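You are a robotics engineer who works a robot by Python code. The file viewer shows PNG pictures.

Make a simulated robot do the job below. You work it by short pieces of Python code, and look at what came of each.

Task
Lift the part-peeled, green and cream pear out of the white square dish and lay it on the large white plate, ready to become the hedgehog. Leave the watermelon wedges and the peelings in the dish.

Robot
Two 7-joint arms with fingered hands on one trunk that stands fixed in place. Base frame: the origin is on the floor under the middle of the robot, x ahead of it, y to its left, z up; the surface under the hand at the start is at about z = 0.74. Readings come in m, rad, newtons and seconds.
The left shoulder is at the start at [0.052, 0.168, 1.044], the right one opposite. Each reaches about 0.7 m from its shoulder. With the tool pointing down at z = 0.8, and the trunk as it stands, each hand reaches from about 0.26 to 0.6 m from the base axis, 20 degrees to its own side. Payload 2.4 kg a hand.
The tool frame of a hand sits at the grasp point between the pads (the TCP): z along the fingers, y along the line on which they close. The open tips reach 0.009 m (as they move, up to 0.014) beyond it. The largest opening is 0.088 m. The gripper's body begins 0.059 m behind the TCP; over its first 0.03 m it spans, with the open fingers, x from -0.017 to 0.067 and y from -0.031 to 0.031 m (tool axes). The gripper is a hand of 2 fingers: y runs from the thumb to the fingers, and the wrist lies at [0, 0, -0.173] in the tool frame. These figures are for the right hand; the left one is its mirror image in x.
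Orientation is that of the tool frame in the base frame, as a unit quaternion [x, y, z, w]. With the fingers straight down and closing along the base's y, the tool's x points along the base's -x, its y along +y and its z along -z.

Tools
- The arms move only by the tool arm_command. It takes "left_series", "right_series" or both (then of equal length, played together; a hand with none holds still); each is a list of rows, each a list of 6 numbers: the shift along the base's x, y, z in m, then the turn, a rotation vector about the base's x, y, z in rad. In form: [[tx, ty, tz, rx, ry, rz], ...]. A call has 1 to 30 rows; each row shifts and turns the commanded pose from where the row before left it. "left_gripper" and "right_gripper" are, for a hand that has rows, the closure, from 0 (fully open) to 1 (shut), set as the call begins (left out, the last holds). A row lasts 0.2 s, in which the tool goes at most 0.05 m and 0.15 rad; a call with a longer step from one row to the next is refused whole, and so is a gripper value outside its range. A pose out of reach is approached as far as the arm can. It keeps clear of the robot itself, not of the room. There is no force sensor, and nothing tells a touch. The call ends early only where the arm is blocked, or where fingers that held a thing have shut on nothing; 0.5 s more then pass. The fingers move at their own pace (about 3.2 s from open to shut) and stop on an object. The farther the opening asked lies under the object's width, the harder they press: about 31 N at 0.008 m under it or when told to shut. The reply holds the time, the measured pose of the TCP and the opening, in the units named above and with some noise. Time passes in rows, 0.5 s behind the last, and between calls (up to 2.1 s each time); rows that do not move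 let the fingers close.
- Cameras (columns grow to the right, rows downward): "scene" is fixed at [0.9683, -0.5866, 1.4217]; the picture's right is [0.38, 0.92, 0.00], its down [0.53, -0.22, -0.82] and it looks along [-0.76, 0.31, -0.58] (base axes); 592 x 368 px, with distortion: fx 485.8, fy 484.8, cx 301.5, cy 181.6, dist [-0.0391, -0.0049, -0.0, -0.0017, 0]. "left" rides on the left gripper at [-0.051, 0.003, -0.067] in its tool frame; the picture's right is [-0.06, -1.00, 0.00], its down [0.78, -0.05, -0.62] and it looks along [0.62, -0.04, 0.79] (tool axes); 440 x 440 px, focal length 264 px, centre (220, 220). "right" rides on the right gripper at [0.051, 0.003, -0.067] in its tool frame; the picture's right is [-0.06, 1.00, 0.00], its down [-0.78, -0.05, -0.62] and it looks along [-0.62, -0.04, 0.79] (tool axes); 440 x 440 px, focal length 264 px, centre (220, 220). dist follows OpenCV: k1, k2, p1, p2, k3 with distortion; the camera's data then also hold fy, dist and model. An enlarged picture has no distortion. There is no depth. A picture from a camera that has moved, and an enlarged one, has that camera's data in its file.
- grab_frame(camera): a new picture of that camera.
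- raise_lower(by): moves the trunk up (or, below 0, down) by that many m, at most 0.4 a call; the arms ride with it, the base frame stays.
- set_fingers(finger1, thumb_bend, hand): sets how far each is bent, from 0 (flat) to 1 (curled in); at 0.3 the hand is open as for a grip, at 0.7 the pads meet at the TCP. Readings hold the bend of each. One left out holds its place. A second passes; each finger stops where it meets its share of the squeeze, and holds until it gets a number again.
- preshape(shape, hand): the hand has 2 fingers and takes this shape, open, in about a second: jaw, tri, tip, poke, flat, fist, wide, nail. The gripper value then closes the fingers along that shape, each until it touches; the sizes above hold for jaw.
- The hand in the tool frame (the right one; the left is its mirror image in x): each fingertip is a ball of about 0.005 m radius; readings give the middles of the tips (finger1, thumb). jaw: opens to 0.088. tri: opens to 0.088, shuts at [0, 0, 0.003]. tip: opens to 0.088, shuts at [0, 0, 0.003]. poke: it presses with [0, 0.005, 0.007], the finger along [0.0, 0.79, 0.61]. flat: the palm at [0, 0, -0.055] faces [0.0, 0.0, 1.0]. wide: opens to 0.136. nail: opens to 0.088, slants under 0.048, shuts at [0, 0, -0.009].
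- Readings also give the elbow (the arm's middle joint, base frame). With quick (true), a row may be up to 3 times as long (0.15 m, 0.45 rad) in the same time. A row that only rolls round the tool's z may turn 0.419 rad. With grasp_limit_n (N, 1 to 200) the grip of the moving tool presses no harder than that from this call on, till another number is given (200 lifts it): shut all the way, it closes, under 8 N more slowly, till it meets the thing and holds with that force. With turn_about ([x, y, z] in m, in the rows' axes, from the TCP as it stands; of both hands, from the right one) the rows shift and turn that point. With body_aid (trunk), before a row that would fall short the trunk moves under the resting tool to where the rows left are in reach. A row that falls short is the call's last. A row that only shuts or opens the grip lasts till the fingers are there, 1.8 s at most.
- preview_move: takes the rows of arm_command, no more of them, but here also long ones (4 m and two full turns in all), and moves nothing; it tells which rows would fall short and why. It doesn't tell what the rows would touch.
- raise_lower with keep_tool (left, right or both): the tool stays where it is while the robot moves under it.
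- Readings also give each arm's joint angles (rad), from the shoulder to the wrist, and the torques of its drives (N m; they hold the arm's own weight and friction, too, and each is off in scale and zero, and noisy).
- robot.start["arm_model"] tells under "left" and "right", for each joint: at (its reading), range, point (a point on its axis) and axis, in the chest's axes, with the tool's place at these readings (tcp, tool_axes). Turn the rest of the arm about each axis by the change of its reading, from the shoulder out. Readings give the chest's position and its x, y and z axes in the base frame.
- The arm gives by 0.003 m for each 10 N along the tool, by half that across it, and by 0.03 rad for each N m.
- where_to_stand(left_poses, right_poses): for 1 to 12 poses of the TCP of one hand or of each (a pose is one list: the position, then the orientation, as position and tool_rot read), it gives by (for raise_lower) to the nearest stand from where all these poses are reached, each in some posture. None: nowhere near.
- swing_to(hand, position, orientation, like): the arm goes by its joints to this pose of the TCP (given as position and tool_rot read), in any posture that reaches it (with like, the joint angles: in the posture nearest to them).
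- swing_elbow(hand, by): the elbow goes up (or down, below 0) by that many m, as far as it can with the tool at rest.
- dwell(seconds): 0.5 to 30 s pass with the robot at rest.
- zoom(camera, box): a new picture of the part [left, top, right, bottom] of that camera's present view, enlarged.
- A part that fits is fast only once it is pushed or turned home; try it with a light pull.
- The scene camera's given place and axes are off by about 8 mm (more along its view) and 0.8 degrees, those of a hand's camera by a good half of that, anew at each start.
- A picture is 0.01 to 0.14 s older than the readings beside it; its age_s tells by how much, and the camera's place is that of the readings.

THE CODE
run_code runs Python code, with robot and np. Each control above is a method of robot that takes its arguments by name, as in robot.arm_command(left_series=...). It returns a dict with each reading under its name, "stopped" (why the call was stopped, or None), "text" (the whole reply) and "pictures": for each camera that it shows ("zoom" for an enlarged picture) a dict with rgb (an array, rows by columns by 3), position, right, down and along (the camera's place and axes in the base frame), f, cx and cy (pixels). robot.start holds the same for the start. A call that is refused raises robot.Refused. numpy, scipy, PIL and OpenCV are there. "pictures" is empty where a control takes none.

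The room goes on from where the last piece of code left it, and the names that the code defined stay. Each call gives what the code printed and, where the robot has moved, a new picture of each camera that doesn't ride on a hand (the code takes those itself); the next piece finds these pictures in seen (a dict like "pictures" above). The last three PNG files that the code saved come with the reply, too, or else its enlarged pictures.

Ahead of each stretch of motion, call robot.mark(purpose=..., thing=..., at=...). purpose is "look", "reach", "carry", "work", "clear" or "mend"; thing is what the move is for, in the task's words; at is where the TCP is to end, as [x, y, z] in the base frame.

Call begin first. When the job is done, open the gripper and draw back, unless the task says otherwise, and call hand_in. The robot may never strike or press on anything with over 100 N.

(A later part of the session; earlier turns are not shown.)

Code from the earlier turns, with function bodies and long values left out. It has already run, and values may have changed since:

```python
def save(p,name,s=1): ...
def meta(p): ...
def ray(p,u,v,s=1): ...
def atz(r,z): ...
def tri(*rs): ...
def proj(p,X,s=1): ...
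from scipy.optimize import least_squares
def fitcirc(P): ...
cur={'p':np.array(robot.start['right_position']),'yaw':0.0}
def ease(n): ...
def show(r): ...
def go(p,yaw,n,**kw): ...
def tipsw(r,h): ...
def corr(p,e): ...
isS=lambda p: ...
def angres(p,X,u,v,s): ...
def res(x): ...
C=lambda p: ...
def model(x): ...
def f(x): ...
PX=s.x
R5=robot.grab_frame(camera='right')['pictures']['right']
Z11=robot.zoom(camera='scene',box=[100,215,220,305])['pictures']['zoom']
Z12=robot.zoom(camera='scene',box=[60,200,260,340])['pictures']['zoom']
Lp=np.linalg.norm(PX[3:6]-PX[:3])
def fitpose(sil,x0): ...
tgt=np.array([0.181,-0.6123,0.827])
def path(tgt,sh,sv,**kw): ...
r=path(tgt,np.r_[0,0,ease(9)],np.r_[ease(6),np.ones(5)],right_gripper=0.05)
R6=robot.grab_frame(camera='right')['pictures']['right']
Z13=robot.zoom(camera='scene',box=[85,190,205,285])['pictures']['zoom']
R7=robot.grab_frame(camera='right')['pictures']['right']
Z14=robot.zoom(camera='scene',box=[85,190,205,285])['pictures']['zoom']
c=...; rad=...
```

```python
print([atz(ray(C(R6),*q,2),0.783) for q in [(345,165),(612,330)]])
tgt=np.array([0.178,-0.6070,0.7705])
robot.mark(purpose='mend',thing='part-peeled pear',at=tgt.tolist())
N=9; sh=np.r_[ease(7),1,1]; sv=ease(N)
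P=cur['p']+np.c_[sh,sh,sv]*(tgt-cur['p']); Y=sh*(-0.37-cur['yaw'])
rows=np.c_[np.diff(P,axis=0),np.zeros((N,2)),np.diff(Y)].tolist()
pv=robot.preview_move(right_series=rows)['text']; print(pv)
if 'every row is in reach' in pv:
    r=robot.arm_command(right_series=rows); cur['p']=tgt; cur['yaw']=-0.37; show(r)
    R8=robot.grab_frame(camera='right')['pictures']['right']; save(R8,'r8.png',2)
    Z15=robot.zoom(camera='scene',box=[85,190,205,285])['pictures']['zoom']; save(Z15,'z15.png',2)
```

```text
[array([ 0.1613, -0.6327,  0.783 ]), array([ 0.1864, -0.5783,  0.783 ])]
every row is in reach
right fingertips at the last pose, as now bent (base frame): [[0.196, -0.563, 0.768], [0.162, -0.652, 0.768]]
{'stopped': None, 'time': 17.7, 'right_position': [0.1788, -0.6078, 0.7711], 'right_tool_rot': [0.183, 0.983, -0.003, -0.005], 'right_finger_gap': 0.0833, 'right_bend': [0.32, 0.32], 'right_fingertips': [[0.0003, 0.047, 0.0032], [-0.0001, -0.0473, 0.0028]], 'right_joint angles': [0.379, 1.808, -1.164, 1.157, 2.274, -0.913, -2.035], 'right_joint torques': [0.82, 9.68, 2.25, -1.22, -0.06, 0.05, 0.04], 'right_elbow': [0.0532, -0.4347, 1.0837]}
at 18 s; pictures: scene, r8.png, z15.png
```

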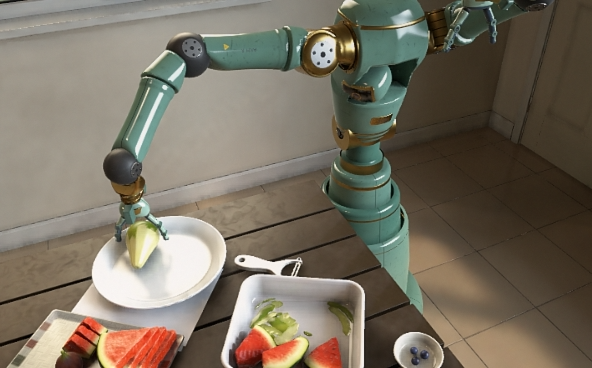

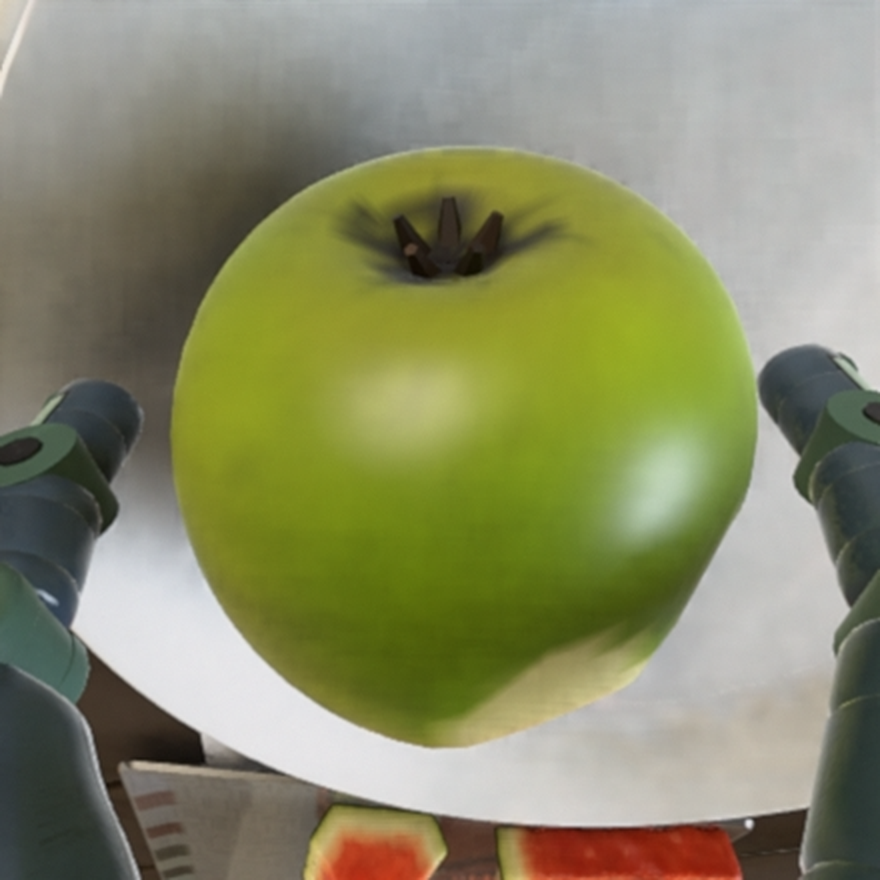

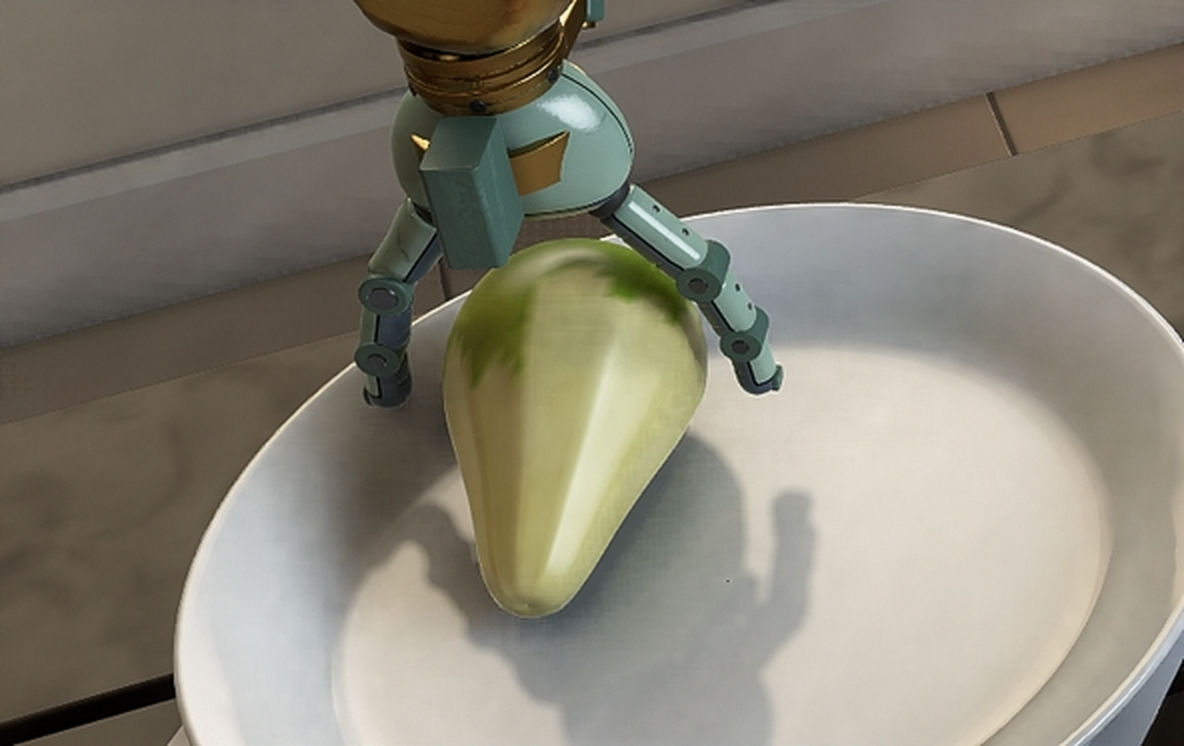

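```python
r=robot.arm_command(right_series=[[0,0,0,0,0,0]],right_gripper=1,grasp_limit_n=14); show(r)
R9=robot.grab_frame(camera='right')['pictures']['right']; save(R9,'r9.png',2)
Z16=robot.zoom(camera='scene',box=[85,190,205,285])['pictures']['zoom']; save(Z16,'z16.png',2)
```

```text
{'stopped': None, 'time': 19.8, 'right_position': [0.1789, -0.608, 0.771], 'right_tool_rot': [0.183, 0.983, -0.003, -0.005], 'right_finger_gap': 0.0504, 'right_bend': [0.48, 0.47], 'right_fingertips': [[-0.0002, 0.029, 0.004], [0.0005, -0.0318, 0.0036]], 'right_joint angles': [0.379, 1.808, -1.164, 1.157, 2.272, -0.911, -2.035], 'right_joint torques': [1.13, 10.55, 2.12, -1.24, 0.02, -0.05, 0.03], 'right_elbow': [0.0532, -0.4347, 1.0837]}
at 20 s; pictures: scene, r9.png, z16.png
```

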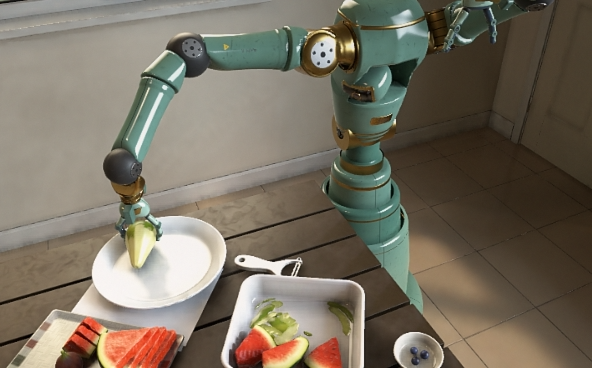

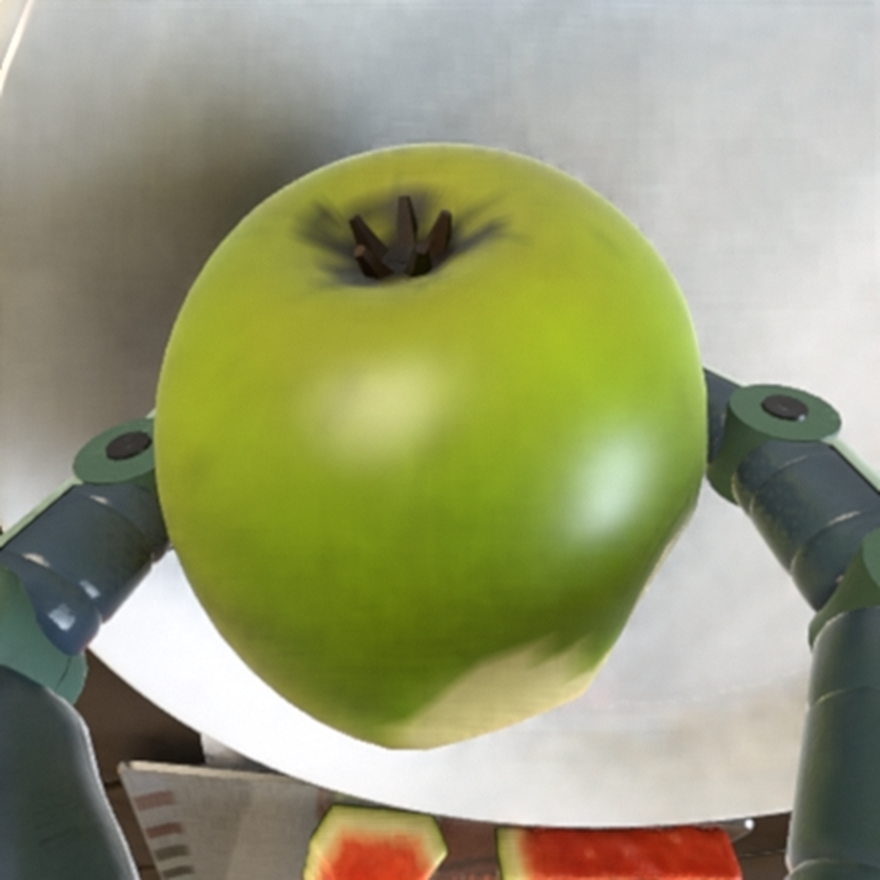

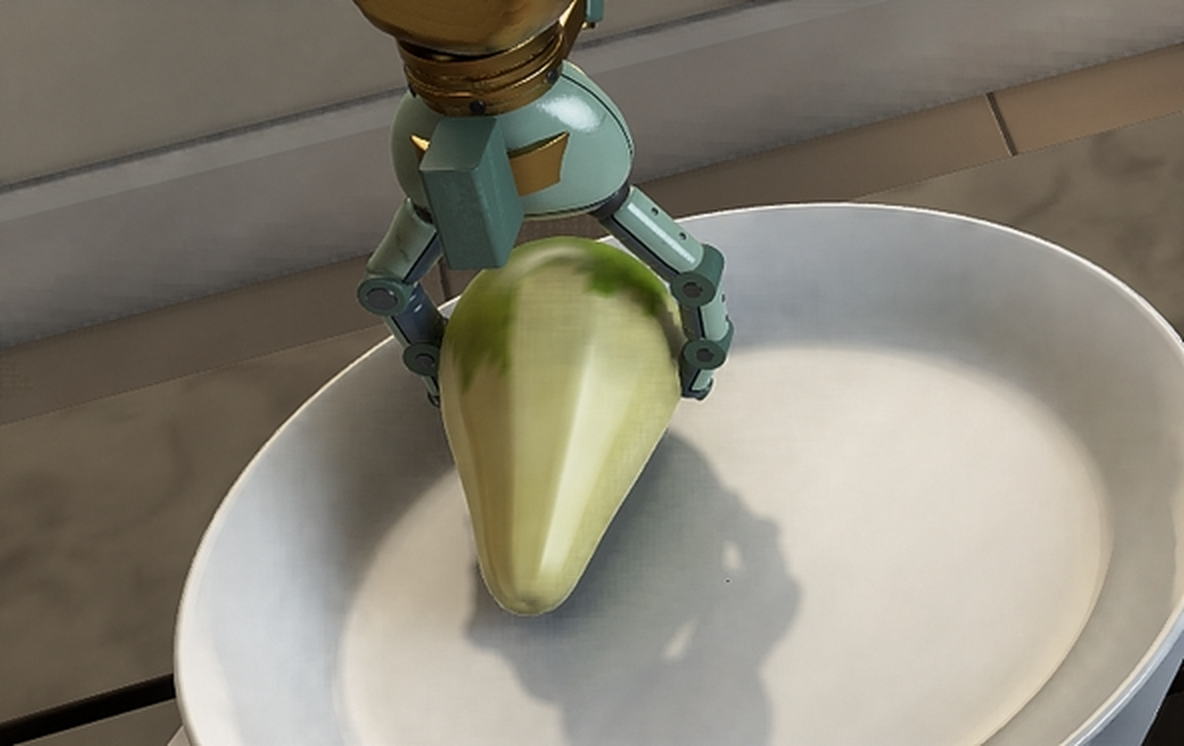

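```python
tgt=np.array([0.227,-0.579,0.7703])
robot.mark(purpose='mend',thing='part-peeled pear to the middle of the large white plate',at=tgt.tolist())
N=10; sh=np.r_[0,ease(7),1,1]; t=np.linspace(0,1,N+1)
P=cur['p']+sh[:,None]*(tgt-cur['p']); P[:,2]+=0.013*np.sin(np.pi*t)**1.4*(t<1)
r=robot.arm_command(right_series=np.c_[np.diff(P,axis=0),np.zeros((N,3))].tolist()); cur['p']=tgt; show(r)
R10=robot.grab_frame(camera='right')['pictures']['right']; save(R10,'r10.png',2)
Z17=robot.zoom(camera='scene',box=[100,205,220,300])['pictures']['zoom']; save(Z17,'z17.png',2)
```

```text
{'stopped': None, 'time': 22.1, 'right_position': [0.2285, -0.5801, 0.7717], 'right_tool_rot': [0.183, 0.983, -0.003, -0.005], 'right_finger_gap': 0.0492, 'right_bend': [0.48, 0.48], 'right_fingertips': [[-0.0009, 0.0306, 0.0042], [0.0002, -0.031, 0.0029]], 'right_joint angles': [0.264, 1.77, -0.894, 1.241, 2.077, -0.96, -1.799], 'right_joint torques': [1.86, 9.8, 2.27, -1.59, -0.04, 0.04, -0.03], 'right_elbow': [0.0676, -0.435, 1.0817]}
at 22 s; pictures: scene, r10.png, z17.png
```

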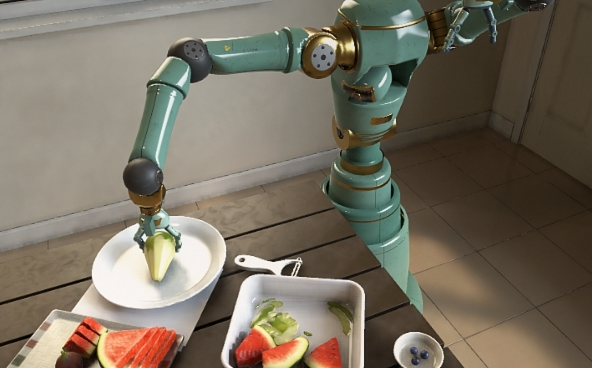

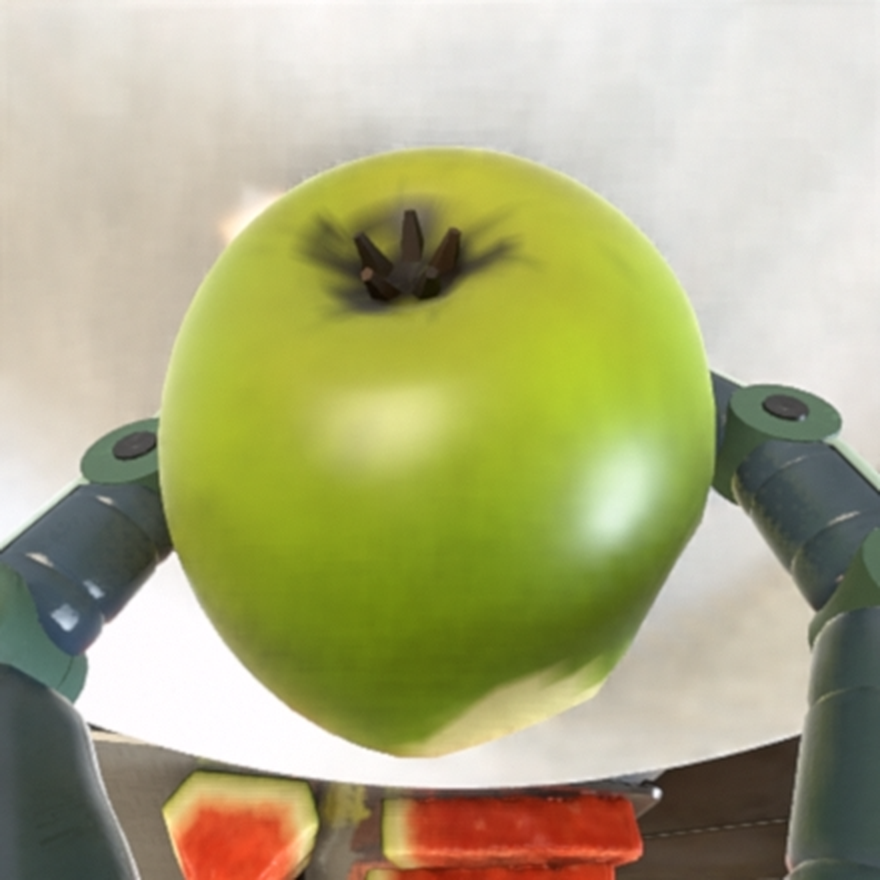

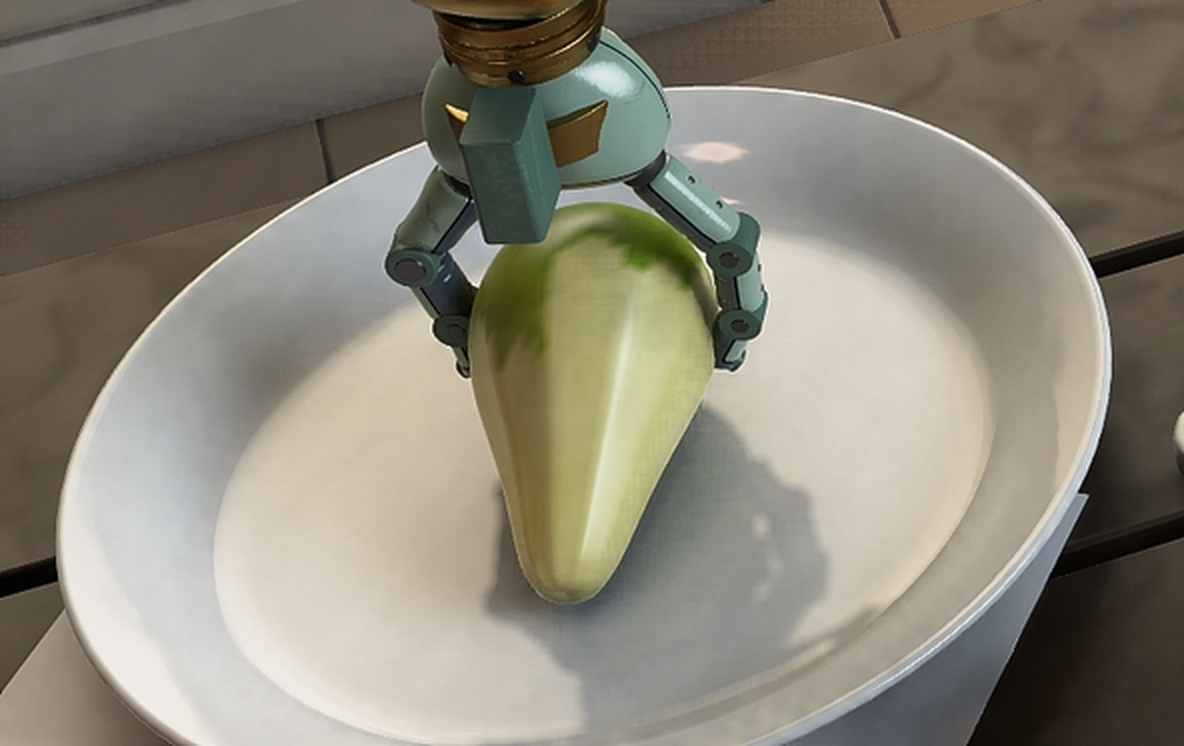

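```python
tgt=np.array([0.227,-0.579,0.90])
robot.mark(purpose='clear',thing='part-peeled pear',at=tgt.tolist())
r=robot.arm_command(right_series=[[0,0,0,0,0,0]],right_gripper=0); show(r)
if r['right_finger_gap']>0.08: r=go(tgt,cur['yaw'],8)
R11=robot.grab_frame(camera='right')['pictures']['right']; save(R11,'r11.png',2)
Z18=robot.zoom(camera='scene',box=[60,200,260,340])['pictures']['zoom']; save(Z18,'z18.png',2)
Z19=robot.zoom(camera='scene',box=[210,240,390,368])['pictures']['zoom']; save(Z19,'z19.png')
```

```text
{'stopped': None, 'time': 23.3, 'right_position': [0.2278, -0.5789, 0.7704], 'right_tool_rot': [0.183, 0.983, -0.003, -0.005], 'right_finger_gap': 0.088, 'right_bend': [0.29, 0.3], 'right_fingertips': [[0.0006, 0.0503, 0.0029], [-0.0004, -0.0499, 0.0023]], 'right_joint angles': [0.264, 1.77, -0.897, 1.244, 2.077, -0.956, -1.798], 'right_joint torques': [1.98, 10.38, 2.32, -1.31, 0.01, -0.05, 0.0], 'right_elbow': [0.0676, -0.435, 1.0817]}
{'stopped': None, 'time': 25.4, 'right_position': [0.2272, -0.5796, 0.8991], 'right_tool_rot': [0.183, 0.983, -0.003, -0.005], 'right_finger_gap': 0.088, 'right_bend': [0.29, 0.3], 'right_fingertips': [[0.0006, 0.0503, 0.0029], [-0.0004, -0.0499, 0.0023]], 'right_joint angles': [0.353, 2.046, -0.836, 1.319, 2.203, -1.194, -1.833], 'right_joint torques': [2.02, 10.0, 2.23, -1.36, 0.09, 0.06, 0.03], 'right_elbow': [0.0487, -0.4155, 1.154]}
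at 25 s; pictures: scene, r11.png, z18.png, z19.png
```

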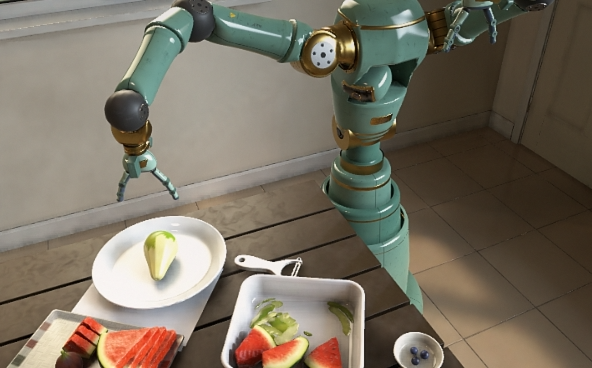

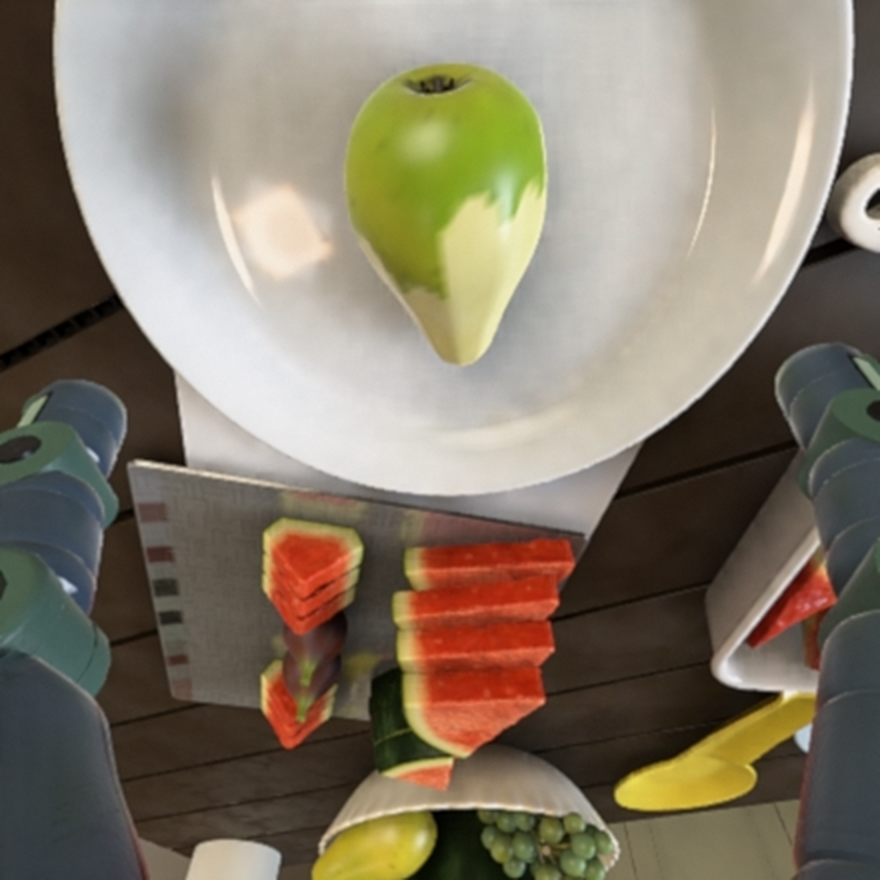

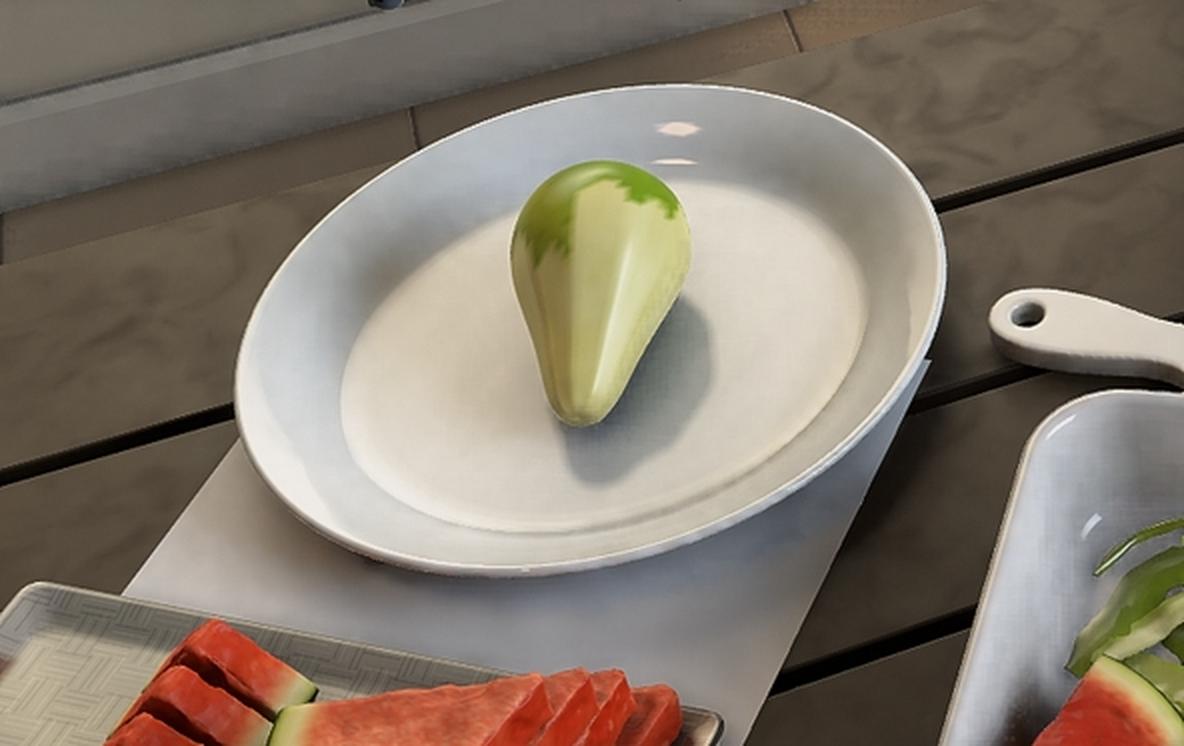

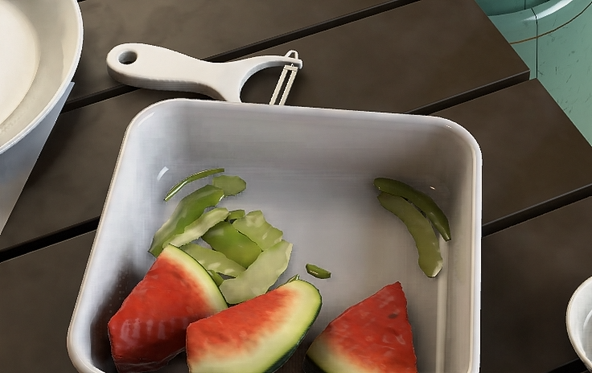

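Request:
hand_in()

```text
Handed in.
```

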